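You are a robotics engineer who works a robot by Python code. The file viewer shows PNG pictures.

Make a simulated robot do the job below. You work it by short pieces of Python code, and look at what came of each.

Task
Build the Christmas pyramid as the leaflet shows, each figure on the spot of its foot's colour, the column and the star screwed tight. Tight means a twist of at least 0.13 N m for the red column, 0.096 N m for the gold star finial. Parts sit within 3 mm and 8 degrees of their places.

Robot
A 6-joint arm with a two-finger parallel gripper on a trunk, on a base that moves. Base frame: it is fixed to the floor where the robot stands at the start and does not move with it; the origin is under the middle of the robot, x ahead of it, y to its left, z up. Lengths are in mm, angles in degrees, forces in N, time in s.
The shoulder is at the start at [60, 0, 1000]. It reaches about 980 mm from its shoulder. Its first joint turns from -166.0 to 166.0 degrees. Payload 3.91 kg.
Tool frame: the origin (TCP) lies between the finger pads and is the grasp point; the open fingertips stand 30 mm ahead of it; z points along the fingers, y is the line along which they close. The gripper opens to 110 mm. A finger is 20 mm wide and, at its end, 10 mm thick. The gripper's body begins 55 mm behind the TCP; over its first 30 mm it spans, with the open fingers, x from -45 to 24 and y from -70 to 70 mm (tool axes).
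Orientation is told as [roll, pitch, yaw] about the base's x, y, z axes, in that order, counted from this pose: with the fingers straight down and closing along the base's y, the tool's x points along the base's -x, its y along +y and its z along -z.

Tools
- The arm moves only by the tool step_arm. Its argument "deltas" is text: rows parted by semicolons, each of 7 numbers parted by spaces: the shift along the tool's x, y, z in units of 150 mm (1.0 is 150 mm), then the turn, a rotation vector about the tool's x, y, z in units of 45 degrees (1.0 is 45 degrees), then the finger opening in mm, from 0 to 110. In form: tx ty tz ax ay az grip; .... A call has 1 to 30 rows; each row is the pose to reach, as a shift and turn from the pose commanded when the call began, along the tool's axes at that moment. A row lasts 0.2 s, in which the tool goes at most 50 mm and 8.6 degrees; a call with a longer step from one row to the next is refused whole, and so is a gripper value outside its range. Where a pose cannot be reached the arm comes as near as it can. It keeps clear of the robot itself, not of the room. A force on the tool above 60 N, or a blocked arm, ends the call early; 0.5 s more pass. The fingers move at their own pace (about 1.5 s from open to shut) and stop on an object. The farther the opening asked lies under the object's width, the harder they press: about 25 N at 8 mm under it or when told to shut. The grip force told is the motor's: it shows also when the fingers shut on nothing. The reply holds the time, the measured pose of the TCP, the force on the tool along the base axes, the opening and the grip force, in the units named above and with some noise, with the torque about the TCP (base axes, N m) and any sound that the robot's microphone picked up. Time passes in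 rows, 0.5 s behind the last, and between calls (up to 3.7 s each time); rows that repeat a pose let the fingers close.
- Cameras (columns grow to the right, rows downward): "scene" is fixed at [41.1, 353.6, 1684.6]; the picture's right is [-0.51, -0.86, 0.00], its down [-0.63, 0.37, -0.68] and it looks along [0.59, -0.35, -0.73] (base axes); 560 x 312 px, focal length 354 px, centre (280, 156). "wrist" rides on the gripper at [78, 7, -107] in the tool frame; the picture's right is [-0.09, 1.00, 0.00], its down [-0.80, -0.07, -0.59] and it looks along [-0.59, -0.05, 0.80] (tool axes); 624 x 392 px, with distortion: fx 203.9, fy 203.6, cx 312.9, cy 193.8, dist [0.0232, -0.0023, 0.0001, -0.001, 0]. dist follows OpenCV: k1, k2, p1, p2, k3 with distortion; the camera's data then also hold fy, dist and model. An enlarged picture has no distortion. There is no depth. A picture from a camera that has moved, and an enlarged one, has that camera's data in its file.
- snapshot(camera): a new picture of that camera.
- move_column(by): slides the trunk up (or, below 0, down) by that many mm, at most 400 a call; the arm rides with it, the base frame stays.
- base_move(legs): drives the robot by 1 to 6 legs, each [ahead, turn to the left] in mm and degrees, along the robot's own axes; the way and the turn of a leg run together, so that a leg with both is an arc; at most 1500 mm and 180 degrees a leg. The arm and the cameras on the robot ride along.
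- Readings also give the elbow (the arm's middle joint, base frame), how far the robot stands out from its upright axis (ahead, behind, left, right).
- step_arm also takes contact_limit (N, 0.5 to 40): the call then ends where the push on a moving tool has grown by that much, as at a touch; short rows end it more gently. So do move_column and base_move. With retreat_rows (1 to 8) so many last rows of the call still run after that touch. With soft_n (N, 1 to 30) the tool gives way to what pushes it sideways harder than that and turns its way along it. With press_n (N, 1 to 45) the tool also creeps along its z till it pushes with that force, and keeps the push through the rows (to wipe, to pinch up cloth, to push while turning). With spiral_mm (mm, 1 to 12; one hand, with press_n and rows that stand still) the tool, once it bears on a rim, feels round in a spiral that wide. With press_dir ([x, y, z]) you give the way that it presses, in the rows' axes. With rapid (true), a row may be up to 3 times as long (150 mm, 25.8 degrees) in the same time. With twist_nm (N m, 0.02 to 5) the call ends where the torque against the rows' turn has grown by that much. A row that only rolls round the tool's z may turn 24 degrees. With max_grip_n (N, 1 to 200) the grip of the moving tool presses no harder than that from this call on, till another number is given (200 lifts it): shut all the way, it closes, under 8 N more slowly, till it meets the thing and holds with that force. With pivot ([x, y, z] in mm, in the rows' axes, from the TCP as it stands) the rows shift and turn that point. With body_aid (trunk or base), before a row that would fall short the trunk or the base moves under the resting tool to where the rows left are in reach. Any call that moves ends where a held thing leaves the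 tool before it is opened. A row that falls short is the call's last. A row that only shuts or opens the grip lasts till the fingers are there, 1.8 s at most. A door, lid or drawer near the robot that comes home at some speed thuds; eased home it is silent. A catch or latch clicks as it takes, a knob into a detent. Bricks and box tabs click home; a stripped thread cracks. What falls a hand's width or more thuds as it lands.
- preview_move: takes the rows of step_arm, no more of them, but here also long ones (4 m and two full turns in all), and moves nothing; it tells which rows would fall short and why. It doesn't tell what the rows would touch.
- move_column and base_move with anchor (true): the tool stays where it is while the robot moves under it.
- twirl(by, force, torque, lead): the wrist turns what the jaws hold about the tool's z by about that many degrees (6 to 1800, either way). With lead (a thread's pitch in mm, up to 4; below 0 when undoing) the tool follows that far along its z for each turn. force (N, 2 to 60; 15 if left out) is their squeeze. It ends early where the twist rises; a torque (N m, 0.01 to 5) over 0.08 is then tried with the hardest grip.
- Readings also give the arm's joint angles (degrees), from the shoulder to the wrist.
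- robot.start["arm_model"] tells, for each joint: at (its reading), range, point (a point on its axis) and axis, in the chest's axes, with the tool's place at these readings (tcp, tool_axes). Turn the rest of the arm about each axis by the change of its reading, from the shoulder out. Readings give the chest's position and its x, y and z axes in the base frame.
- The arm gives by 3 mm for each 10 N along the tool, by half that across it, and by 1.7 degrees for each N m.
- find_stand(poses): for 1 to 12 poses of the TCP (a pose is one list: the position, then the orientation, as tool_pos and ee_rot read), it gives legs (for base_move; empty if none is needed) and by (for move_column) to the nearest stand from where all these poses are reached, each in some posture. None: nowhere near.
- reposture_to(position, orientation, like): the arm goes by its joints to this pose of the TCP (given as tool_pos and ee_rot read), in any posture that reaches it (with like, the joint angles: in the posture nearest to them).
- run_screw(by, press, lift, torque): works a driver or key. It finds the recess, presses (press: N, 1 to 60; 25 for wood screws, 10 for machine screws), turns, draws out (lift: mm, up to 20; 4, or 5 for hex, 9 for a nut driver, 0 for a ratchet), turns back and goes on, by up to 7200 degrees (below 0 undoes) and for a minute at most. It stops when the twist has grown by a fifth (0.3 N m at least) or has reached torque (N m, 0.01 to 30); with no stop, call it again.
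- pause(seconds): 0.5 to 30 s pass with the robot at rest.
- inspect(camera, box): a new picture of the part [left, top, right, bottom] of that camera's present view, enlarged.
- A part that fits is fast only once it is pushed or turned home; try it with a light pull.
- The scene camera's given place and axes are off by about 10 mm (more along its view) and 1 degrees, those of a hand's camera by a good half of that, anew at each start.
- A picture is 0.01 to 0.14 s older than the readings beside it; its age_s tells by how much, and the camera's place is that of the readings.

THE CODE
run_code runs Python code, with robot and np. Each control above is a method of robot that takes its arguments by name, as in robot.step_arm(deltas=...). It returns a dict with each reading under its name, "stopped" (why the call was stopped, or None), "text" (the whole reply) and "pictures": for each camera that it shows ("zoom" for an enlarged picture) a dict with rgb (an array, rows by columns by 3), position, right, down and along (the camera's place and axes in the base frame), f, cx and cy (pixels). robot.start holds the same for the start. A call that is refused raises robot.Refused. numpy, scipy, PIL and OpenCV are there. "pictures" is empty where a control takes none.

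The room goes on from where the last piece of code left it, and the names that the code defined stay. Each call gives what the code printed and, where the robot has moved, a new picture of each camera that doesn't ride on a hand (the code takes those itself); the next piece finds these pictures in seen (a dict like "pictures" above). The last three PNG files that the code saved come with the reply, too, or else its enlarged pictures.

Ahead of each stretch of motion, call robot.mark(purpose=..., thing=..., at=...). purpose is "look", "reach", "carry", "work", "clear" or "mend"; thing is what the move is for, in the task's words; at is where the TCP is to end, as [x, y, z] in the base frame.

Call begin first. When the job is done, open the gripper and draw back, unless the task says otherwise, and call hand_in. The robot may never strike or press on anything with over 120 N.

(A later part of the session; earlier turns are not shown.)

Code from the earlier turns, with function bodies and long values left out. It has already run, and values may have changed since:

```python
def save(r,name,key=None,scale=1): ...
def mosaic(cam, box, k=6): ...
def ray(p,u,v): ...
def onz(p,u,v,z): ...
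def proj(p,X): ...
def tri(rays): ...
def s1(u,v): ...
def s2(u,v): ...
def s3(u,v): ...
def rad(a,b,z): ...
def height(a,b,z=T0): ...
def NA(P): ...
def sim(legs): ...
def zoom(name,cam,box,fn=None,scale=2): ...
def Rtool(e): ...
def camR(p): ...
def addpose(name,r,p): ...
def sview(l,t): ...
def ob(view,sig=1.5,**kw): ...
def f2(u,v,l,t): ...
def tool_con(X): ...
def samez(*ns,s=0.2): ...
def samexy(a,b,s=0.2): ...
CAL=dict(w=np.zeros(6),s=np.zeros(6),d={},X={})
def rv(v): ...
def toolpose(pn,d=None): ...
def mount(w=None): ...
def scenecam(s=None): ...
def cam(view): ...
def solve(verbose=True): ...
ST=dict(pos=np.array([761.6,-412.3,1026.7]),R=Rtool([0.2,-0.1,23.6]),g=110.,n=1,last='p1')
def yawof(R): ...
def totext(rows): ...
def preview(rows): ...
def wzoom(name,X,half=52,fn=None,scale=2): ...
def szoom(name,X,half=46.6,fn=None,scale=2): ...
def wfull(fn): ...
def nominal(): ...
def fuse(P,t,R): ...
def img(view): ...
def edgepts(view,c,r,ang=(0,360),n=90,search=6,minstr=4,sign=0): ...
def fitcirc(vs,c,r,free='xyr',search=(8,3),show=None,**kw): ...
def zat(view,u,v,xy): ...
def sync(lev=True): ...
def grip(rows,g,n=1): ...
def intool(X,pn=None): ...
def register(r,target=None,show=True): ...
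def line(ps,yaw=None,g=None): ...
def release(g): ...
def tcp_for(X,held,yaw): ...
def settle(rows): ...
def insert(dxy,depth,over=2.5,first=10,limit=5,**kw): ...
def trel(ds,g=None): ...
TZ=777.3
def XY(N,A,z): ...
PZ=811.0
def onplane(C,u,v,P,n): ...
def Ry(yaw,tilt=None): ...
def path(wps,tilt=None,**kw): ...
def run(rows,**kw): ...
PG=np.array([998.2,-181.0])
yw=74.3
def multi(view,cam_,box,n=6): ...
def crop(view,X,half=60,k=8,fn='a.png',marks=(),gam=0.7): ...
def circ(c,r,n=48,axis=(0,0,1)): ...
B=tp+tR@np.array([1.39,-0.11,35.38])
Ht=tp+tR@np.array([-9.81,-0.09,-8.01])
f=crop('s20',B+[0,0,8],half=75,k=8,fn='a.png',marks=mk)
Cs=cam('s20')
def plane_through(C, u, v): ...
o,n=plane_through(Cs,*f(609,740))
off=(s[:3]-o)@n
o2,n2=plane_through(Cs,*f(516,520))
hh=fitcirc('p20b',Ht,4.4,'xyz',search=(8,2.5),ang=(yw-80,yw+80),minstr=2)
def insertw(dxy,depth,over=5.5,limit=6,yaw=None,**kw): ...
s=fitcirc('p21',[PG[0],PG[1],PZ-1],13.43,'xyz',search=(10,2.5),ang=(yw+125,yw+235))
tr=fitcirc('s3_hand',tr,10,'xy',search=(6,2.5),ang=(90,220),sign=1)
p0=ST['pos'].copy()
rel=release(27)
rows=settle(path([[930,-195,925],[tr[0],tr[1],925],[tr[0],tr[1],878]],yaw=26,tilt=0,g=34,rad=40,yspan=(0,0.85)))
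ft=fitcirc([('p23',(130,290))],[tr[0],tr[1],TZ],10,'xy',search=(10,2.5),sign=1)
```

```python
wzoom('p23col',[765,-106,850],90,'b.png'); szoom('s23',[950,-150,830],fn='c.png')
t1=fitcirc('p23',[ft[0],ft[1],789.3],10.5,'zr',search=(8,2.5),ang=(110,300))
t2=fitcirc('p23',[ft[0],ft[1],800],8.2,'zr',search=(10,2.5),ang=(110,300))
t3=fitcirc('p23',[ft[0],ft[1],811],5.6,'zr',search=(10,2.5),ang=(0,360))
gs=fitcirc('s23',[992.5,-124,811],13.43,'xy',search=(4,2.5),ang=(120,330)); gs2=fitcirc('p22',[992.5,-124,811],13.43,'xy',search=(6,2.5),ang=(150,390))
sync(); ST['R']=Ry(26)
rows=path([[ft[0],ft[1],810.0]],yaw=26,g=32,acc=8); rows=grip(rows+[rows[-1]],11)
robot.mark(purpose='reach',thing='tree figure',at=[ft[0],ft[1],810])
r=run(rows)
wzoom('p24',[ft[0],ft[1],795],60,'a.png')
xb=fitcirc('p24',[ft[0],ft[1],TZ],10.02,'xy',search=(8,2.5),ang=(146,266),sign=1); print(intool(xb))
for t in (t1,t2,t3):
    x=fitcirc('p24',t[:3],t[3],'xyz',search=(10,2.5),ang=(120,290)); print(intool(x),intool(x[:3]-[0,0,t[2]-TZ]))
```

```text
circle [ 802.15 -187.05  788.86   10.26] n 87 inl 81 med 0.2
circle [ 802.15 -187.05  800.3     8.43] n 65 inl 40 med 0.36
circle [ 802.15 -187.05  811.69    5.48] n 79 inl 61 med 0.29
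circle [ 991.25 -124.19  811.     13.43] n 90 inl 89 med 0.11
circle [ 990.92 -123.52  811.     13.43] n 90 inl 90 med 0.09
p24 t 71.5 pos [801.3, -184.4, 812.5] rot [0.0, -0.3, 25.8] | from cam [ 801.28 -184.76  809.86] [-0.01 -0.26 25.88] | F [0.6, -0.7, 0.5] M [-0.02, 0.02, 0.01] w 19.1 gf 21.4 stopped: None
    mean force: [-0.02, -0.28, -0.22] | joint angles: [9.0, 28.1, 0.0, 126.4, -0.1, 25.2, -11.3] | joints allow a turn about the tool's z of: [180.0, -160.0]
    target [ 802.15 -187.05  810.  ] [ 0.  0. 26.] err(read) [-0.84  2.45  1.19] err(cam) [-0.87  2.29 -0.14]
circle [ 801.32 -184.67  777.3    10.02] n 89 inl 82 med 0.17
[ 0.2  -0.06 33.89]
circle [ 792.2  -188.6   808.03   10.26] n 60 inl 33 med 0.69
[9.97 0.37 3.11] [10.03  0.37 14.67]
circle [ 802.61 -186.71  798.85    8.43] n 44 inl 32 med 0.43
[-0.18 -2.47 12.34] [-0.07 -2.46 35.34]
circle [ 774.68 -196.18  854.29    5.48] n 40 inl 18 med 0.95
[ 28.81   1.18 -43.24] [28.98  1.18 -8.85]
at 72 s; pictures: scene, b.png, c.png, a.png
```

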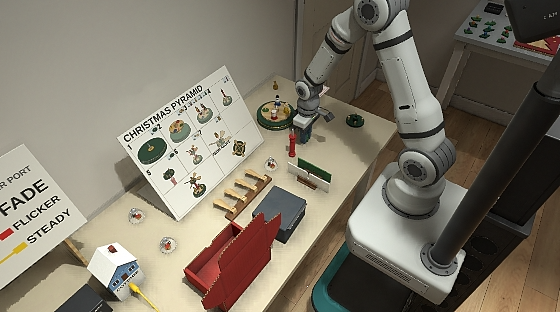

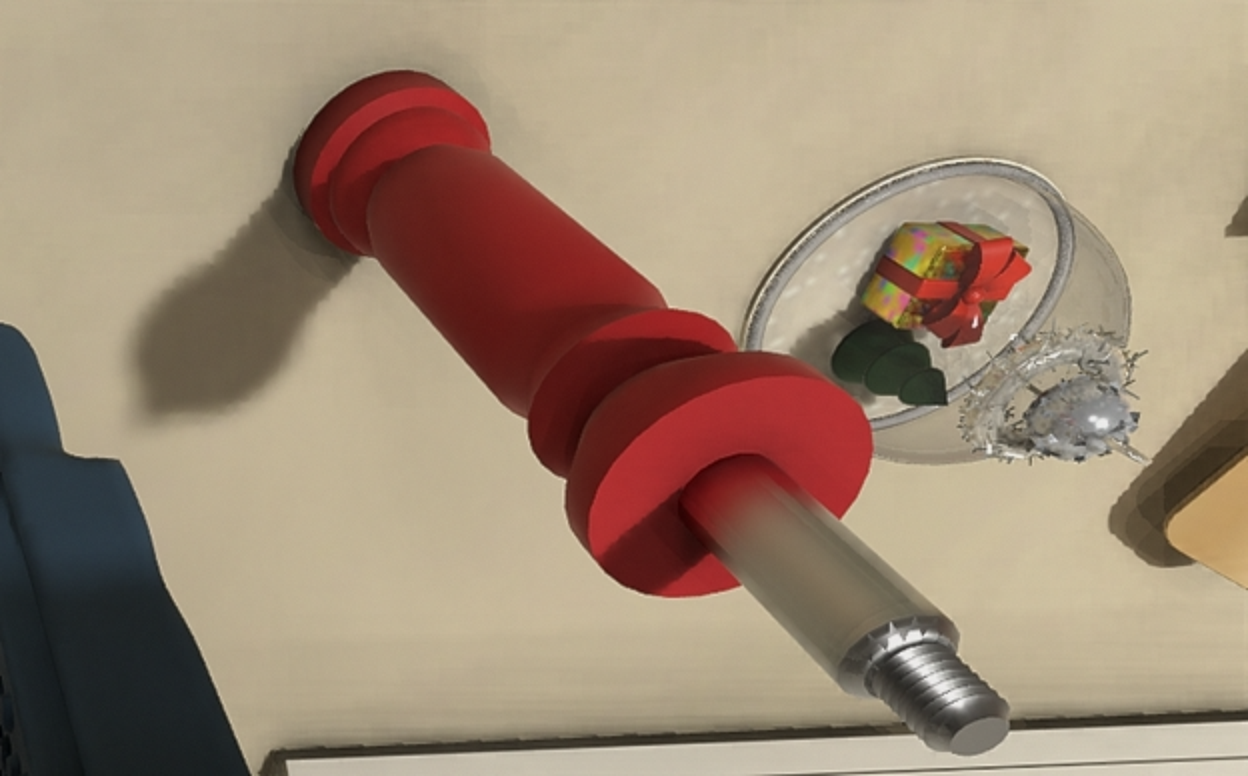

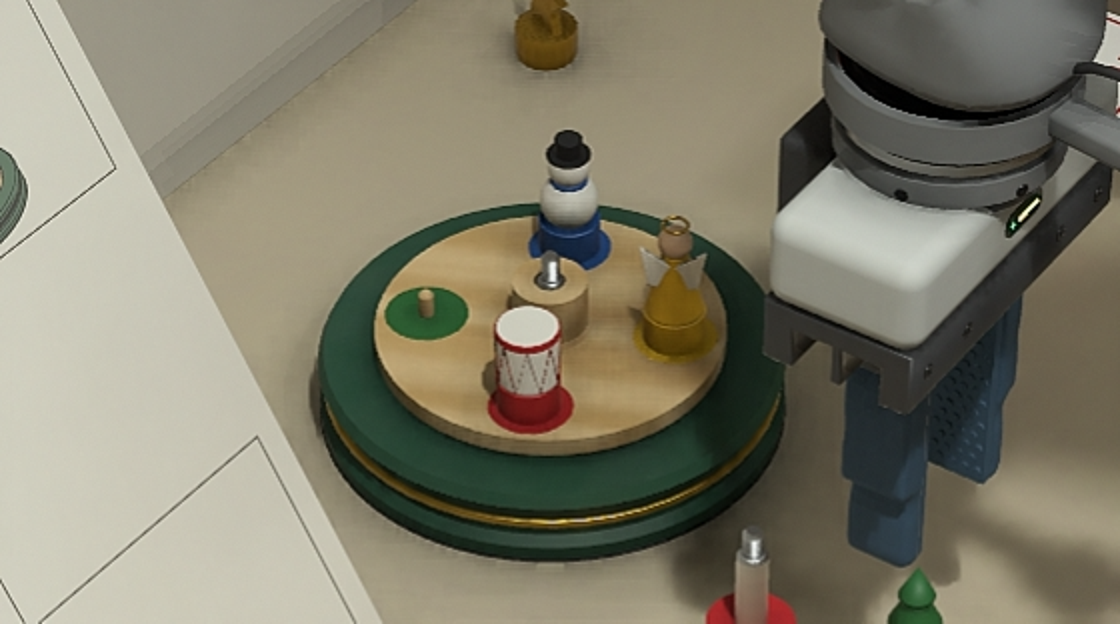

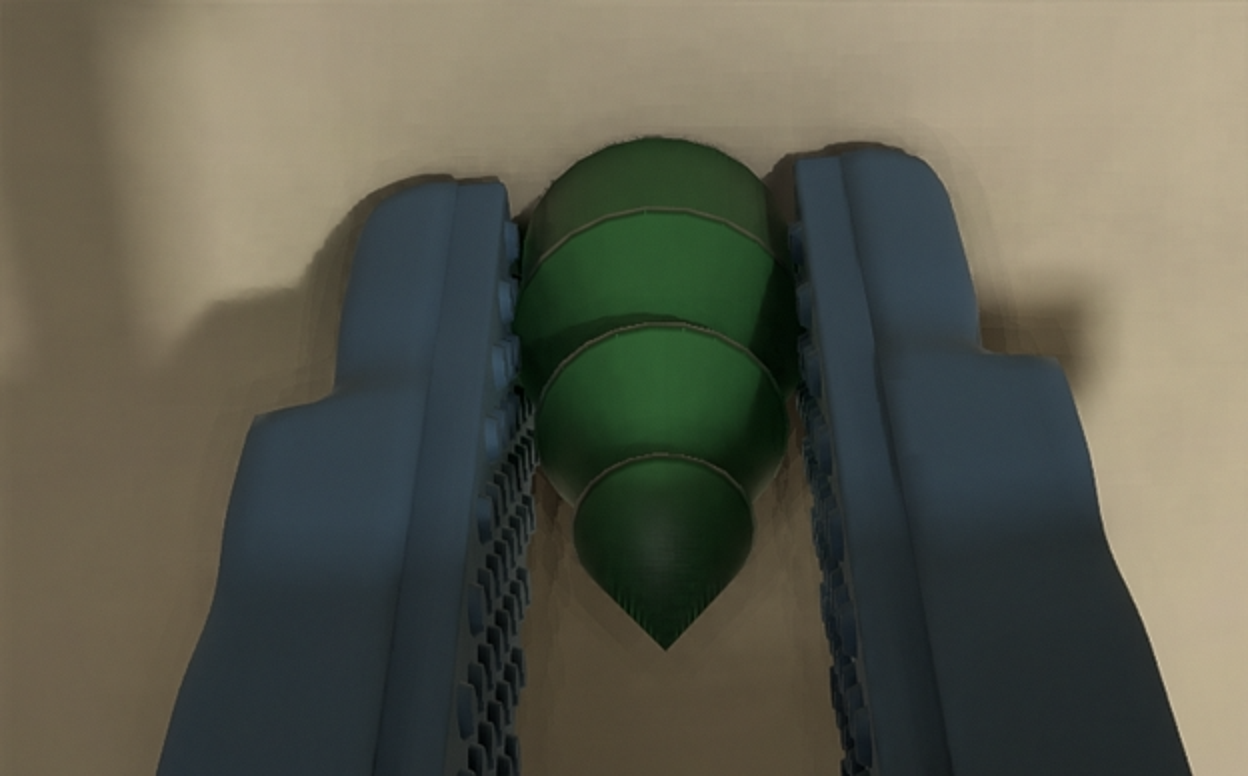

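```python
held=np.array([0.1,-0.06,33.6]); ST['pos']=np.array([801.5,-185.3,810.7])
PG=np.array([991.1,-123.9]); yw=51
hov=tcp_for([PG[0],PG[1],PZ+26],held,yw)
rows=settle(path([[803,-186,925],[hov[0],hov[1],925],hov],yaw=yw,rad=45,yspan=(0.3,0.95)))
print(len(rows),[np.round(r_[0]) for r_ in rows])
robot.mark(purpose='carry',thing='tree figure',at=list(tcp_for([PG[0],PG[1],PZ],held,yw)))
r=run(rows)
wzoom('p25',[PG[0],PG[1],PZ+22],60,'a.png'); szoom('s25',[PG[0],PG[1],835],fn='b.png')
s=fitcirc('p25',[PG[0],PG[1],PZ],13.43,'xyz',search=(12,2.5),ang=(yw+60,yw+300)); print(intool(s))
tp,tR=toolpose('p25')
xb=fitcirc('p25',tp+tR@held,10.02,'xy',search=(5,2.5),ang=(yw+125,yw+235),minstr=2); hb=intool(xb); print(hb,s[:3]-xb[:3])
```

```text
12 [array([ 802., -185.,  818.]), array([ 802., -185.,  838.]), array([ 802., -186.,  873.]), array([ 812., -183.,  912.]), array([ 849., -171.,  925.]), array([ 888., -158.,  925.]), array([ 928., -145.,  925.]), array([ 967., -132.,  922.]), array([ 989., -124.,  898.]), array([ 991., -124.,  878.]), array([ 991., -124.,  871.]), array([ 991., -124.,  871.])]
p25 t 74.1 pos [992.2, -125.5, 871.0] rot [0.2, 0.0, 51.0] | from cam [ 990.37 -123.96  871.65] [ 0.26 -0.06 51.05] | F [0.7, 0.3, 0.1] M [-0.01, 0.03, 0.01] w 19.1 gf 21.1 stopped: None
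    joint angles: [8.0, 42.3, 0.0, 84.9, 0.3, 53.0, -35.7] | joints allow a turn about the tool's z of: [200.0, -130.0]
    target [ 991.12 -123.78  870.6 ] [ 0.  0. 51.] err(read) [ 0.19 -0.99  0.71] err(cam) [-0.75 -0.17  1.05]
circle [ 991.77 -123.59  811.38   13.43] n 85 inl 85 med 0.17
[-1.19  0.15 59.93]
circle [ 991.06 -124.98  837.71   10.02] n 88 inl 86 med 0.14
[ 0.32 -0.07 33.6 ] [  0.71   1.39 -26.33]
at 74 s; pictures: scene, a.png, b.png
```

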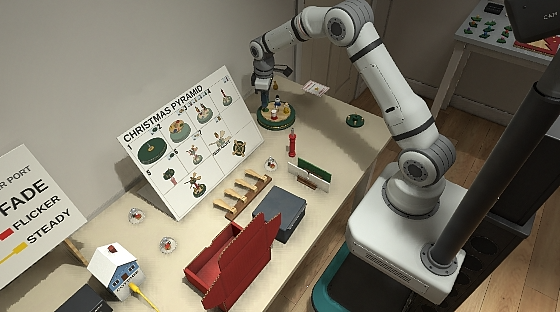

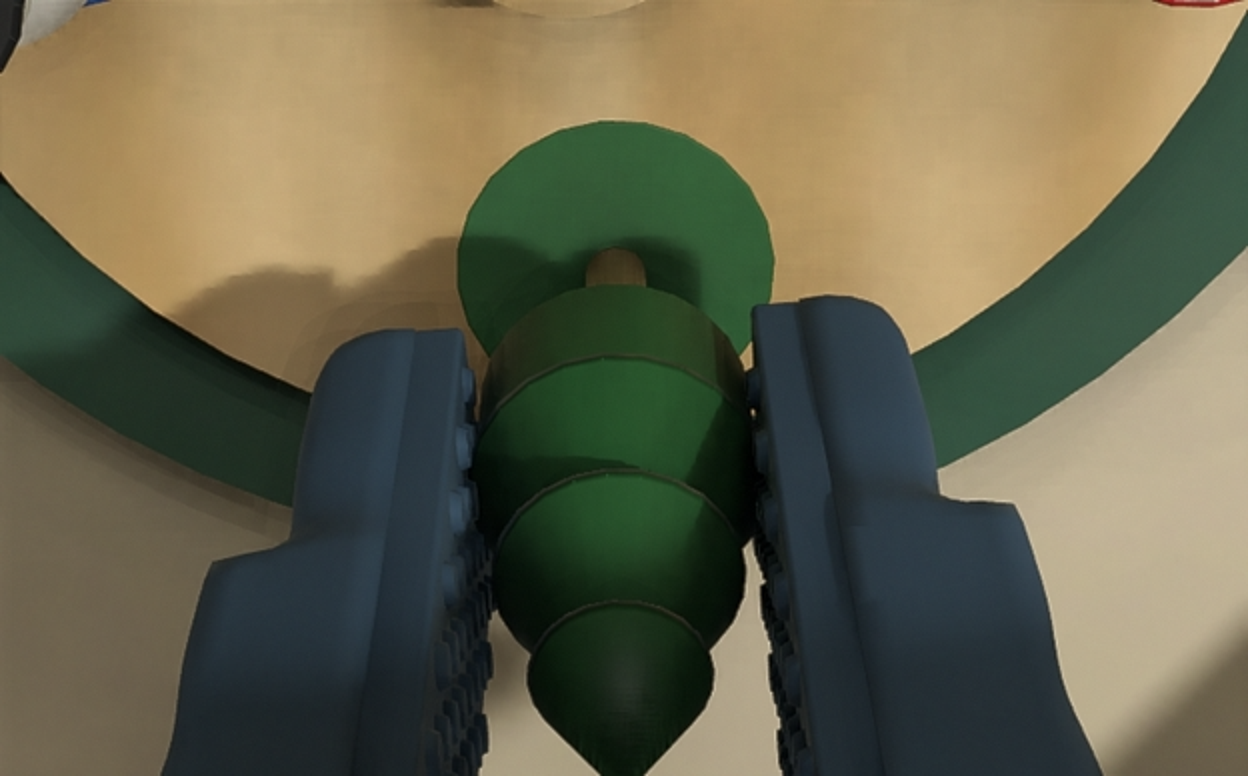

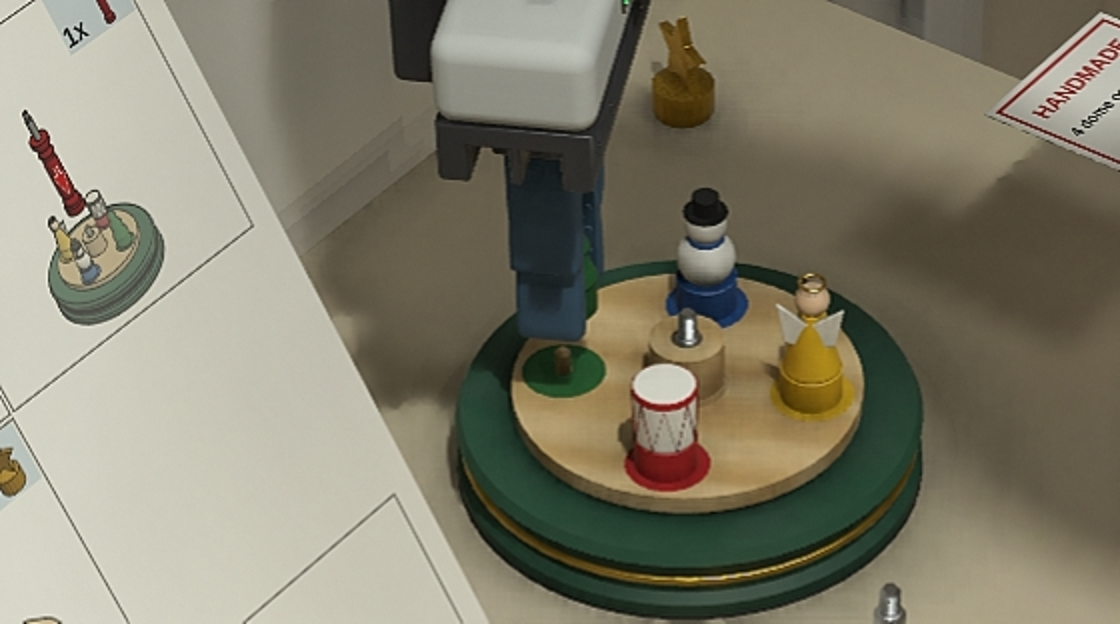

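```python
robot.mark(purpose='carry',thing='tree figure',at=[991.8,-123.5,844.5])
r=insertw([0.7,1.35],26.3)
wzoom('p26',[PG[0],PG[1],PZ+15],60,'a.png'); szoom('s26',[PG[0],PG[1],825],fn='b.png')
# column measurements from earlier pictures
ct=CAL['X']['col_top']; print(ct)
cb=fitcirc('p23col',[ct[0],ct[1],TZ],12,'xy',search=(8,2.5),ang=(190,290),sign=1)
C=cam('p23col')
print('top',zat('p23col',979,735,cb[:2]),'shoulder',zat('p23col',902,658,cb[:2]),'cap',zat('p23col',730,490,cb[:2]))
cap=fitcirc('p23col',[cb[0],cb[1],868],12,'zr',search=(10,2.5),ang=(0,360),minstr=2)
crop('m2x' if 0 else 'p1_col',[cb[0],cb[1],840],half=140,k=4,fn='c.png',marks=[(circ([cb[0],cb[1],z],r_),(0,255,255)) for z,r_ in [(TZ,12),(TZ+8,12),(TZ+25,9.5),(TZ+60,9.5),(TZ+72,10.5),(cap[2],12)]])
```

```text
p26 t 76.8 pos [993.1, -123.7, 845.1] rot [0.2, 0.0, 51.0] | from cam [ 990.99 -122.72  844.78] [ 0.27 -0.16 50.93] | F [-0.5, 0.5, 1.0] M [-0.06, -0.03, -0.01] w 19.1 gf 21.3 stopped: stopped in row 11: the force on the tool changed by as much as was asked; the commanded pose now lies on the row's line, as far along as the tool got
    joint angles: [7.9, 44.6, 0.0, 85.1, 0.3, 50.4, -35.4] | joints allow a turn about the tool's z of: [200.0, -130.0] | stopped in row 11: the force on the tool changed by as much as was asked; the commanded pose now lies on the row's line, as far along as the tool got
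went down 26.416595379036607 of 26.3
[ 765.14 -105.35  902.34]
circle [ 765.53 -106.18  777.3    12.  ] n 84 inl 84 med 0.13
top [ 765.85 -106.27  903.03] shoulder [ 765.7  -106.23  894.05] cap [ 765.54 -106.18  869.22]
circle [ 765.53 -106.18  869.27   12.26] n 71 inl 36 med 0.79
at 77 s; pictures: scene, a.png, b.png, c.png
```

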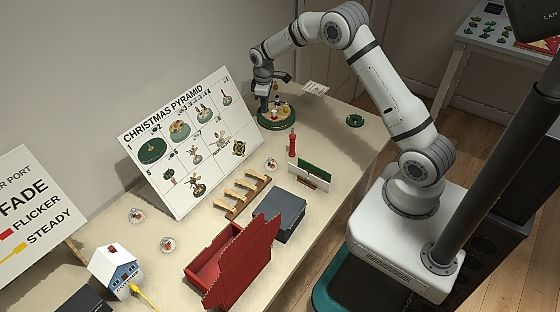

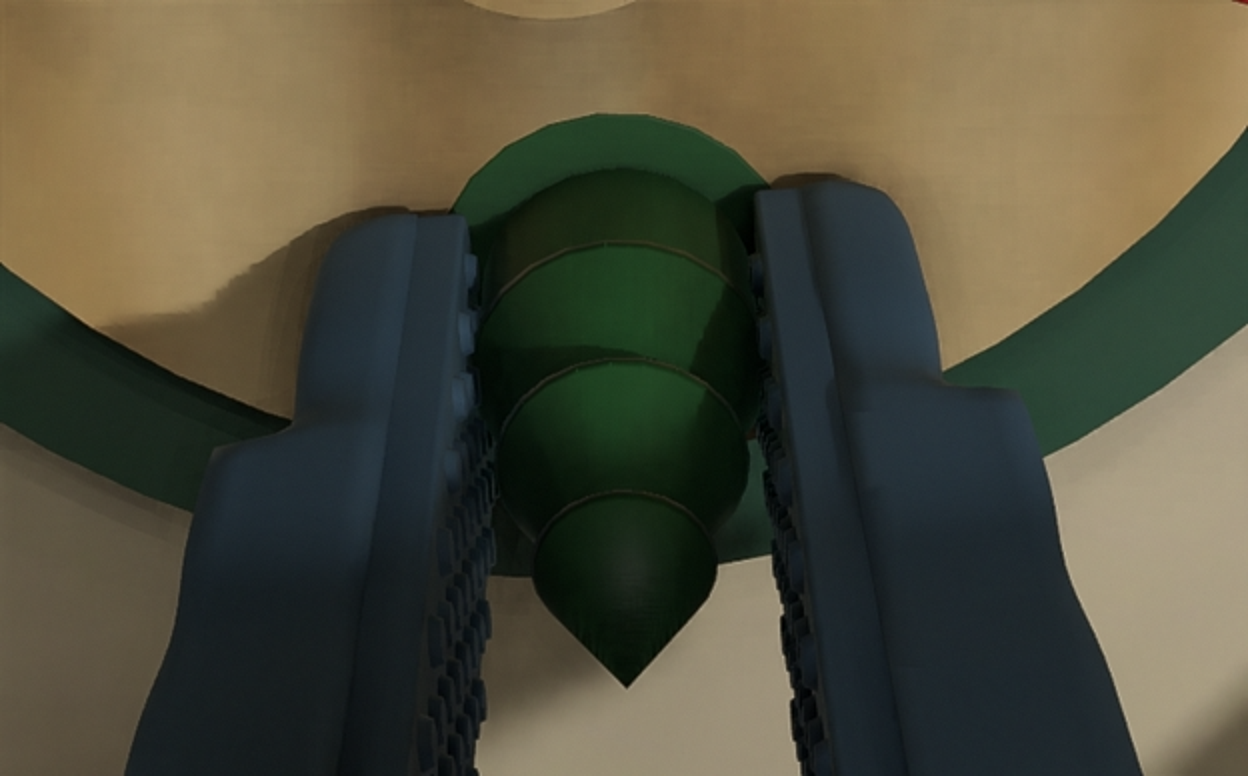

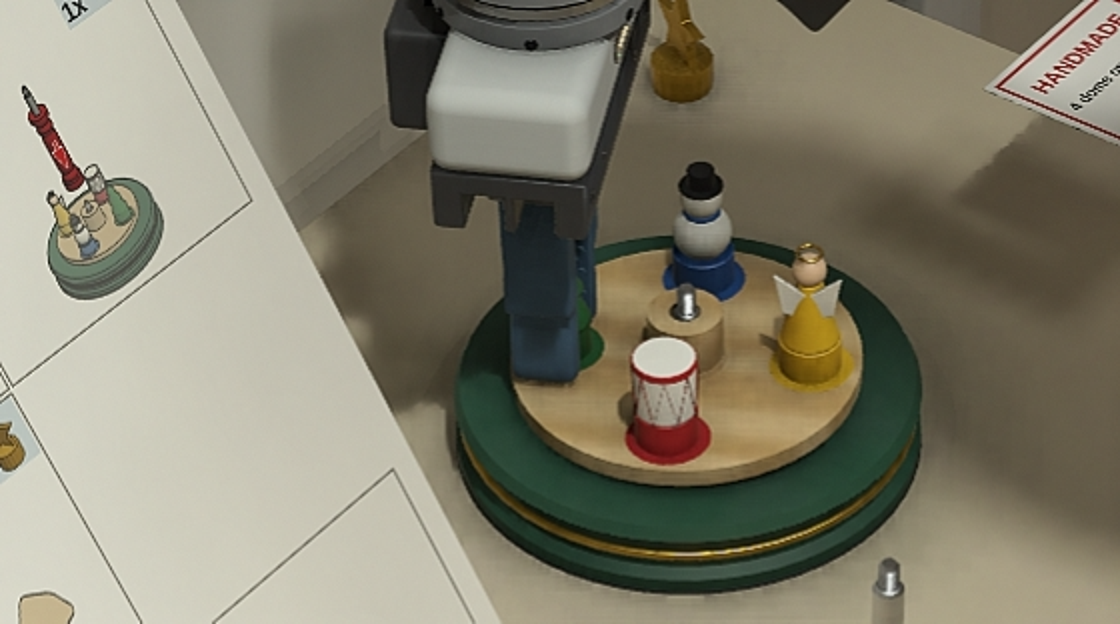

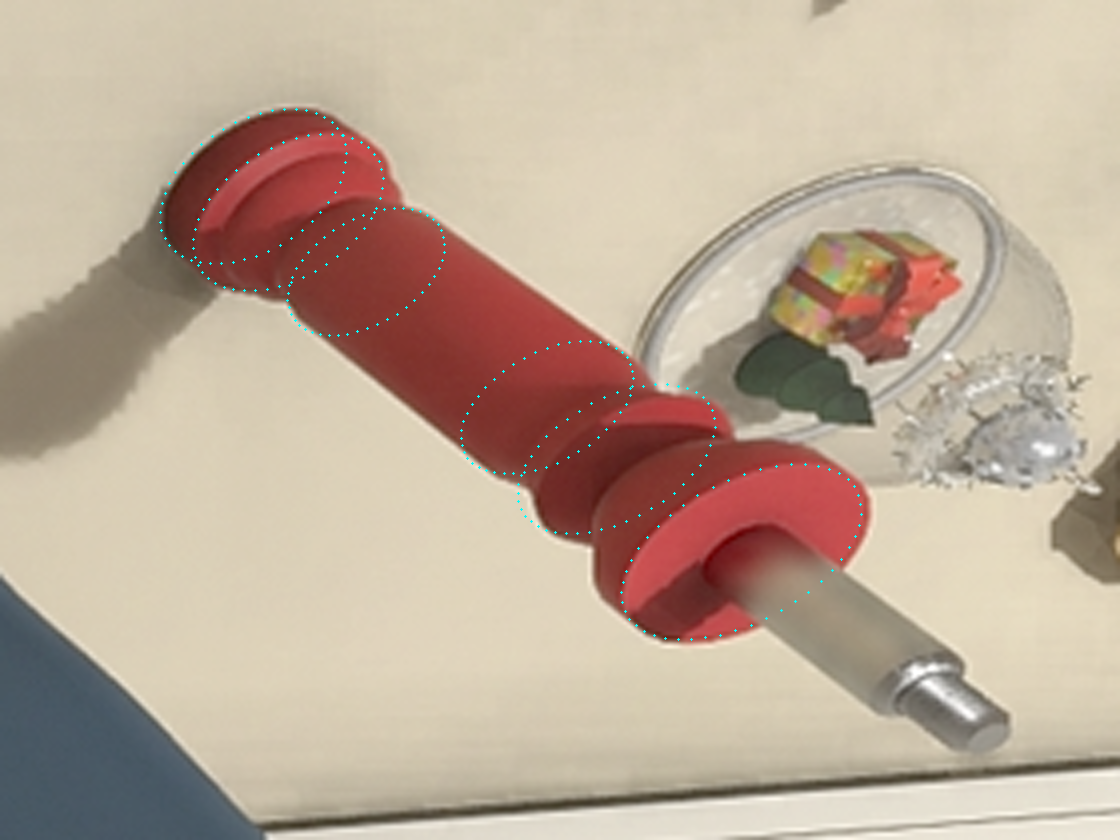

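```python
p0=ST['pos'].copy(); ST['R']=Ry(ST['yaw'])
robot.mark(purpose='clear',thing='tree figure',at=[p0[0],p0[1],912])
rel=release(28); ST['g']=28
r=run(rel+path([[p0[0],p0[1],912]],g=30,gspan=(0.5,1)))
wzoom('p27',[967,-156,815],100,'a.png')
rows=settle(path([[930,-125,962],[cb[0],cb[1],965],[cb[0],cb[1],925]],yaw=70,g=44,rad=30,yspan=(0,0.85)))
print(len(rows),[np.round(r_[0]) for r_ in rows])
robot.mark(purpose='reach',thing='red column',at=[cb[0],cb[1],869])
r=run(rows)
wzoom('p28',[cb[0],cb[1],850],90,'b.png'); szoom('s28',[cb[0],cb[1],860],fn='c.png')
cb1=fitcirc('p28',[cb[0],cb[1],TZ],12,'xy',search=(8,2.5),ang=(180,320),sign=1)
cp1=fitcirc('p28',[cb[0],cb[1],869.3],12.25,'xyr',search=(8,2.5),ang=(0,360),minstr=2)
```

```text
p27 t 79.2 pos [992.5, -123.8, 913.4] rot [0.3, 0.1, 50.7] | from cam [ 991.23 -123.65  913.43] [ 0.43 -0.06 50.83] | F [-0.4, -0.1, 0.5] M [0.0, -0.01, 0.03] w 35.4 gf 0.1 stopped: None
    joint angles: [7.9, 39.5, 0.0, 82.8, 0.2, 57.9, -35.4] | joints allow a turn about the tool's z of: [200.0, -130.0]
    target [ 991.5  -122.99  912.  ] [ 0.  0. 51.] err(read) [ 0.4  -0.86  1.36] err(cam) [-0.27 -0.66  1.43]
11 [array([ 986., -123.,  916.]), array([ 971., -124.,  928.]), array([ 946., -124.,  948.]), array([ 910., -123.,  962.]), array([ 872., -118.,  963.]), array([ 833., -114.,  964.]), array([ 795., -110.,  964.]), array([ 768., -107.,  950.]), array([ 766., -106.,  931.]), array([ 766., -106.,  925.]), array([ 766., -106.,  925.])]
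p28 t 82.1 pos [766.5, -106.1, 927.0] rot [0.0, -0.3, 69.9] | from cam [ 765.64 -104.54  925.96] [-0.06 -0.26 70.07] | F [-0.2, 1.1, 0.0] M [0.02, 0.0, 0.0] w 44.1 gf 0.0 stopped: None
    joint angles: [-3.1, 13.8, 0.0, 123.8, 0.1, 42.2, -43.6] | joints allow a turn about the tool's z of: [210.0, -130.0]
    target [ 765.53 -106.18  925.  ] [ 0.  0. 70.] err(read) [0.58 0.86 1.49] err(cam) [0.12 1.63 0.96]
circle [ 764.77 -105.13  777.3    12.  ] n 85 inl 80 med 0.28
circle [ 764.58 -105.71  869.3    13.11] n 59 inl 33 med 0.67
at 82 s; pictures: scene, a.png, b.png, c.png
```

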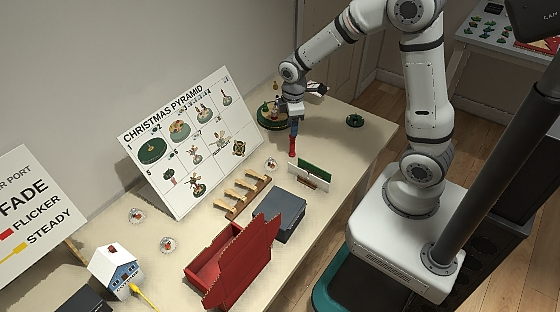

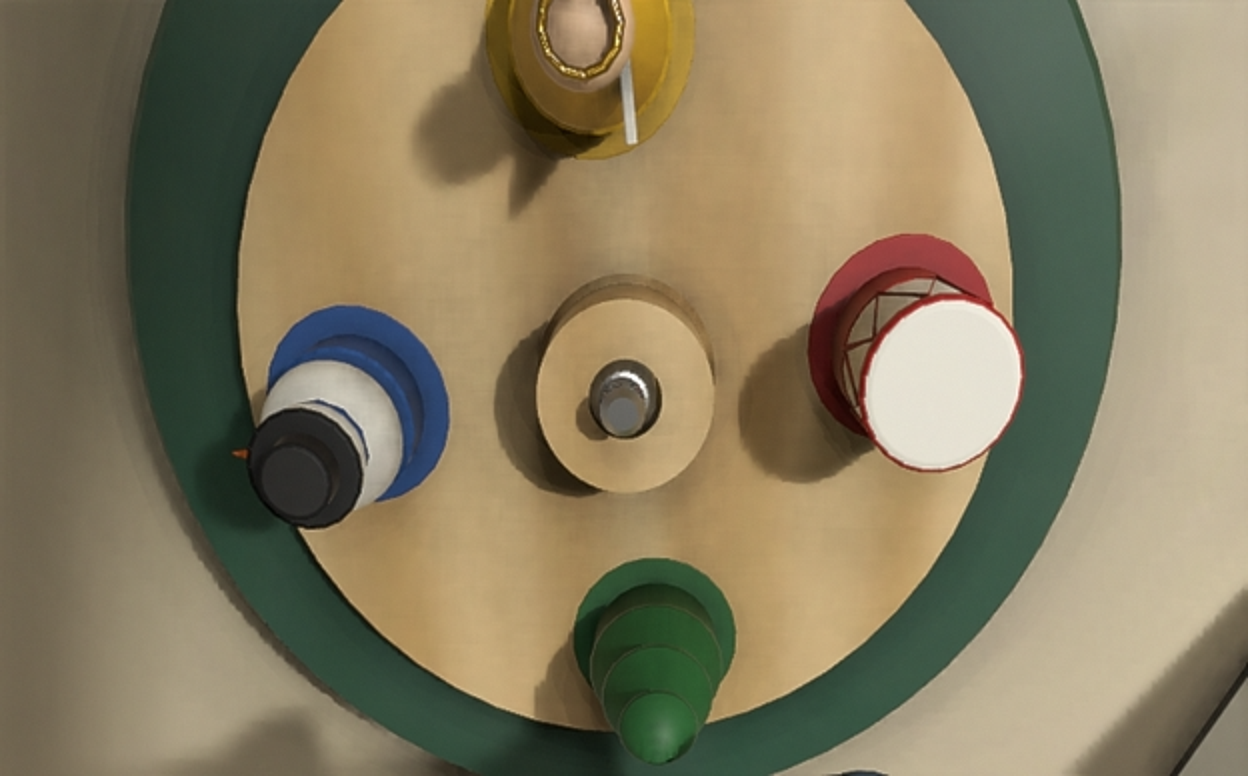

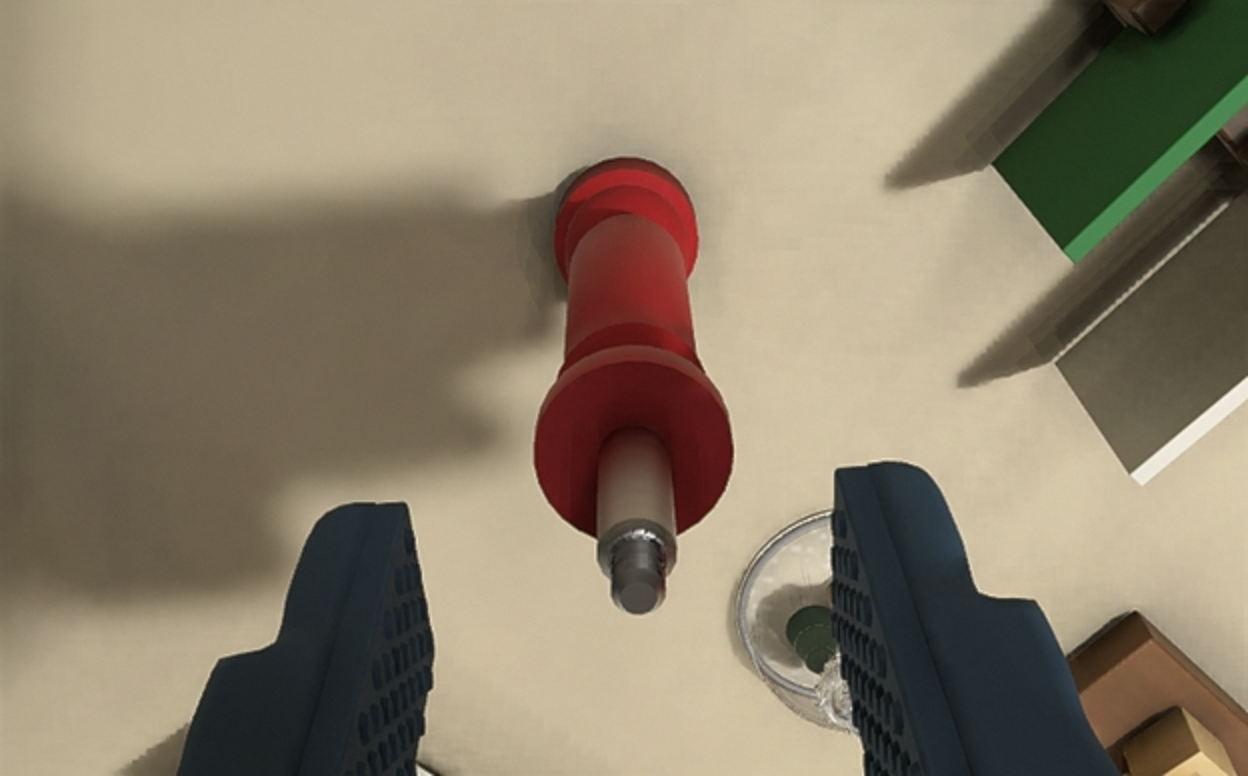

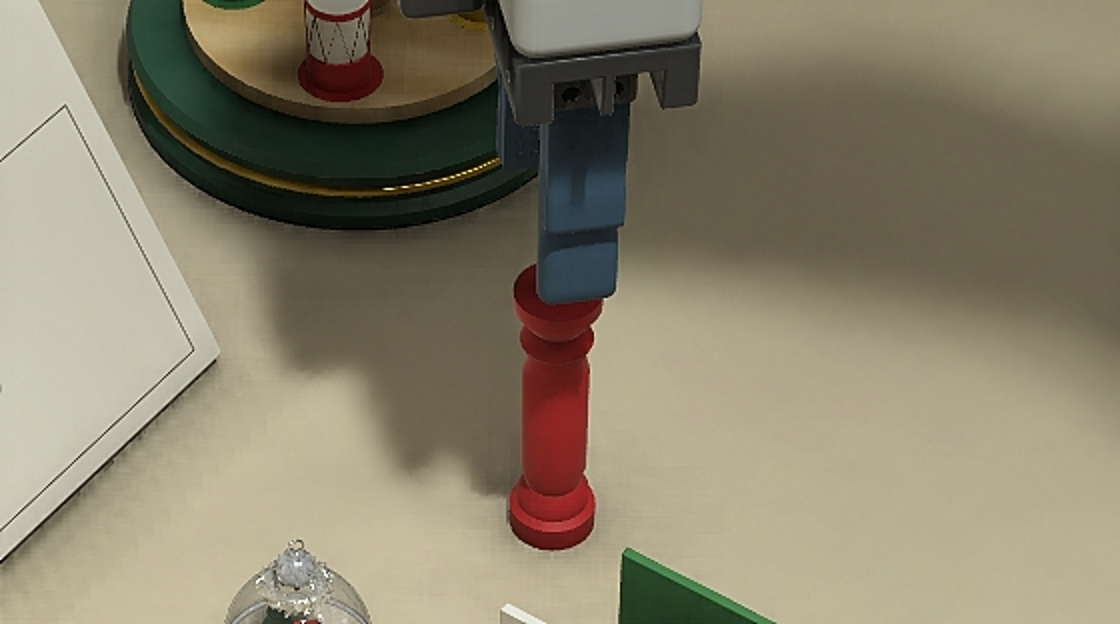

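```python
_path2=path
def path(wps,g=None,gat=0.0,**kw):
    g0=ST['g']; rows=_path2(wps,**kw); n=len(rows)
    return [(p,R,(g if (g is not None and (i+1)/n>gat) else g0)) for i,(p,R,_) in enumerate(rows)]
sync(); ST['R']=Ry(70)
rows=path([[764.9,-105.3,866]],yaw=70,g=38,gat=0.3,acc=8); rows=grip(rows+[rows[-1]],8)
robot.mark(purpose='reach',thing='red column',at=[764.9,-105.3,866])
r=run(rows)
wzoom('p29',[765,-105.5,850],90,'a.png'); szoom('s29',[cb[0],cb[1],840],fn='c.png')
xb=fitcirc('p29',[765,-105.3,TZ],12,'xy',search=(8,2.5),ang=(180,320),sign=1); print(intool(xb))
```

```text
p29 t 84.2 pos [764.2, -105.5, 864.7] rot [0.0, -0.3, 69.9] | from cam [ 763.8  -105.    863.48] [-0.02 -0.2  69.94] | F [-0.9, 0.4, -0.3] M [0.01, 0.0, -0.01] w 23.4 gf 24.9 stopped: None
    mean force: [-0.08, -0.26, 0.03] | joint angles: [-3.3, 20.7, 0.0, 126.6, 0.2, 32.6, -43.4] | joints allow a turn about the tool's z of: [210.0, -130.0]
    target [ 764.9 -105.3  866. ] [ 0.  0. 70.] err(read) [-0.88  0.09 -1.88] err(cam) [-1.1   0.3  -2.52]
circle [ 764.34 -105.84  777.3    12.  ] n 90 inl 83 med 0.23
[ 0.86 -0.5  86.82]
at 84 s; pictures: scene, a.png, c.png
```

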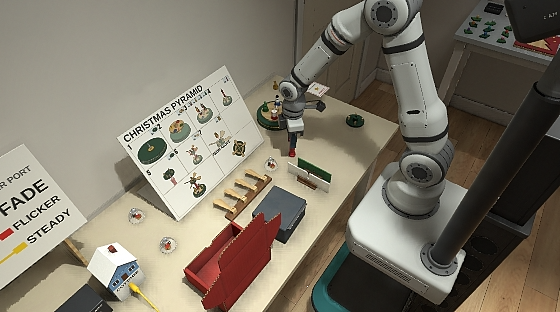

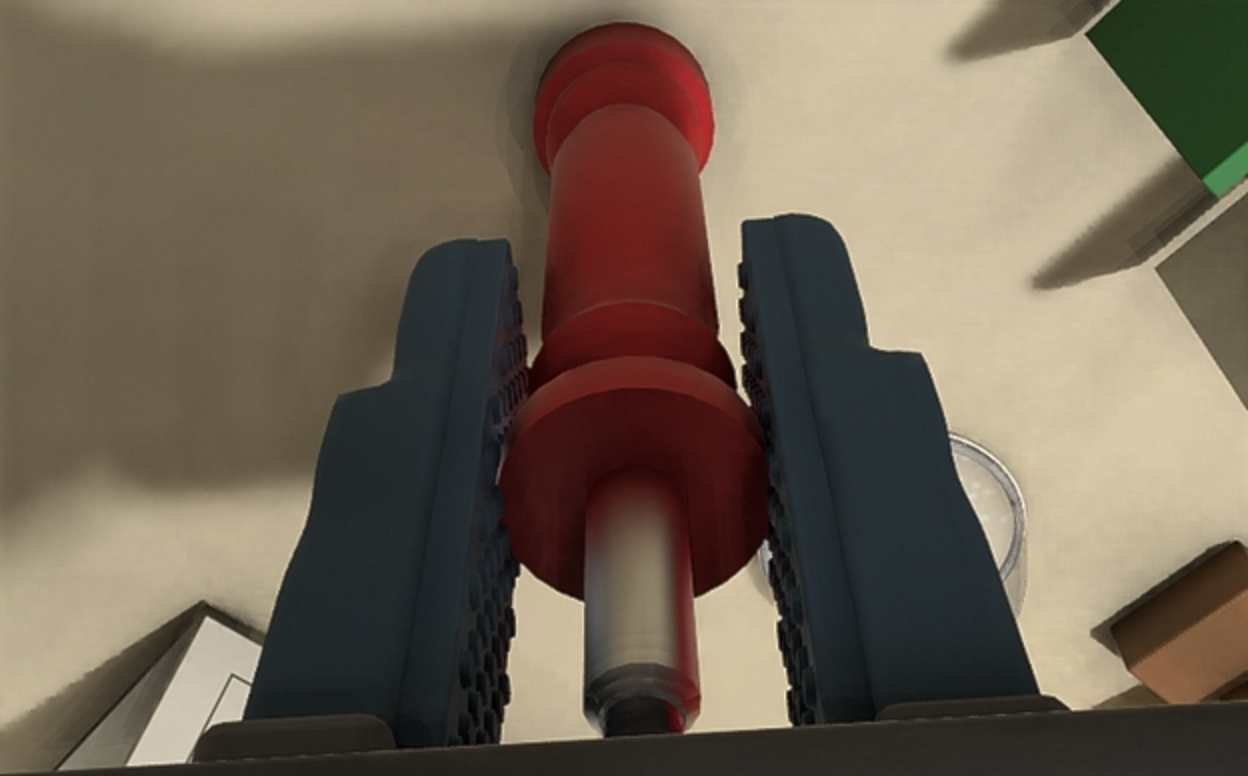

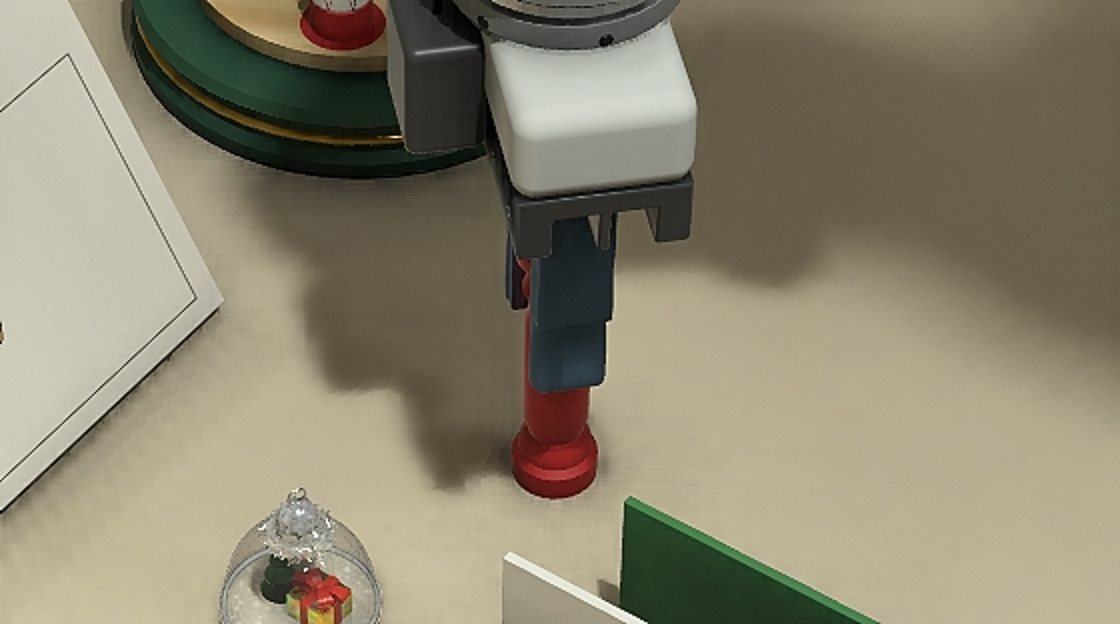

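```python
held=np.array([0.7,-0.3,87.0]); ST['pos']=np.array([764.4,-105.3,864.6])
SPX=np.array([966.9,-156.1]); yw=100
hov=tcp_for([SPX[0],SPX[1],850],held,yw)
rows=settle(path([[765,-105.5,975],[hov[0],hov[1],980],hov],yaw=yw,rad=35,yspan=(0.2,0.9),vmax=36,acc=11))
print(len(rows),[np.round(r_[0]) for r_ in rows])
robot.mark(purpose='carry',thing='red column',at=list(tcp_for([SPX[0],SPX[1],836],held,yw)))
r=run(rows)
wzoom('p30',[SPX[0],SPX[1],840],70,'a.png'); szoom('s30',[SPX[0],SPX[1],860],fn='b.png'); wzoom('p30w',[SPX[0],SPX[1],860],110,'c.png')
tp,tR=toolpose('p30')
xb=fitcirc('p30',tp+tR@held,12,'xy',search=(8,2.5),ang=(yw+115,yw+245),minstr=2); print(intool(xb))
```

```text
14 [array([ 764., -105.,  870.]), array([ 765., -105.,  886.]), array([ 765., -105.,  912.]), array([ 765., -106.,  946.]), array([ 783., -110.,  973.]), array([ 816., -118.,  976.]), array([ 849., -126.,  977.]), array([ 883., -135.,  978.]), array([ 916., -143.,  979.]), array([ 949., -151.,  977.]), array([ 965., -155.,  958.]), array([ 966., -155.,  942.]), array([ 966., -155.,  937.]), array([ 966., -155.,  937.])]
p30 t 87.4 pos [966.4, -155.6, 936.6] rot [-0.2, -0.2, 99.9] | from cam [ 965.15 -155.95  935.24] [ -0.15  -0.38 100.19] | F [0.3, 0.0, 0.6] M [0.0, 0.0, -0.01] w 23.4 gf 24.9 stopped: None
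    joint angles: [10.4, 33.4, 0.0, 89.9, 0.3, 56.6, -87.1] | joints allow a turn about the tool's z of: [260.0, -80.0]
    target [ 966.48 -155.46  937.  ] [  0.   0. 100.] err(read) [-0.57 -0.38 -1.14] err(cam) [-1.33 -0.48 -1.76]
circle [ 966.72 -156.11  848.86   12.  ] n 90 inl 79 med 0.24
[ 0.84 -0.48 87.  ]
at 87 s; pictures: scene, a.png, b.png, c.png
```

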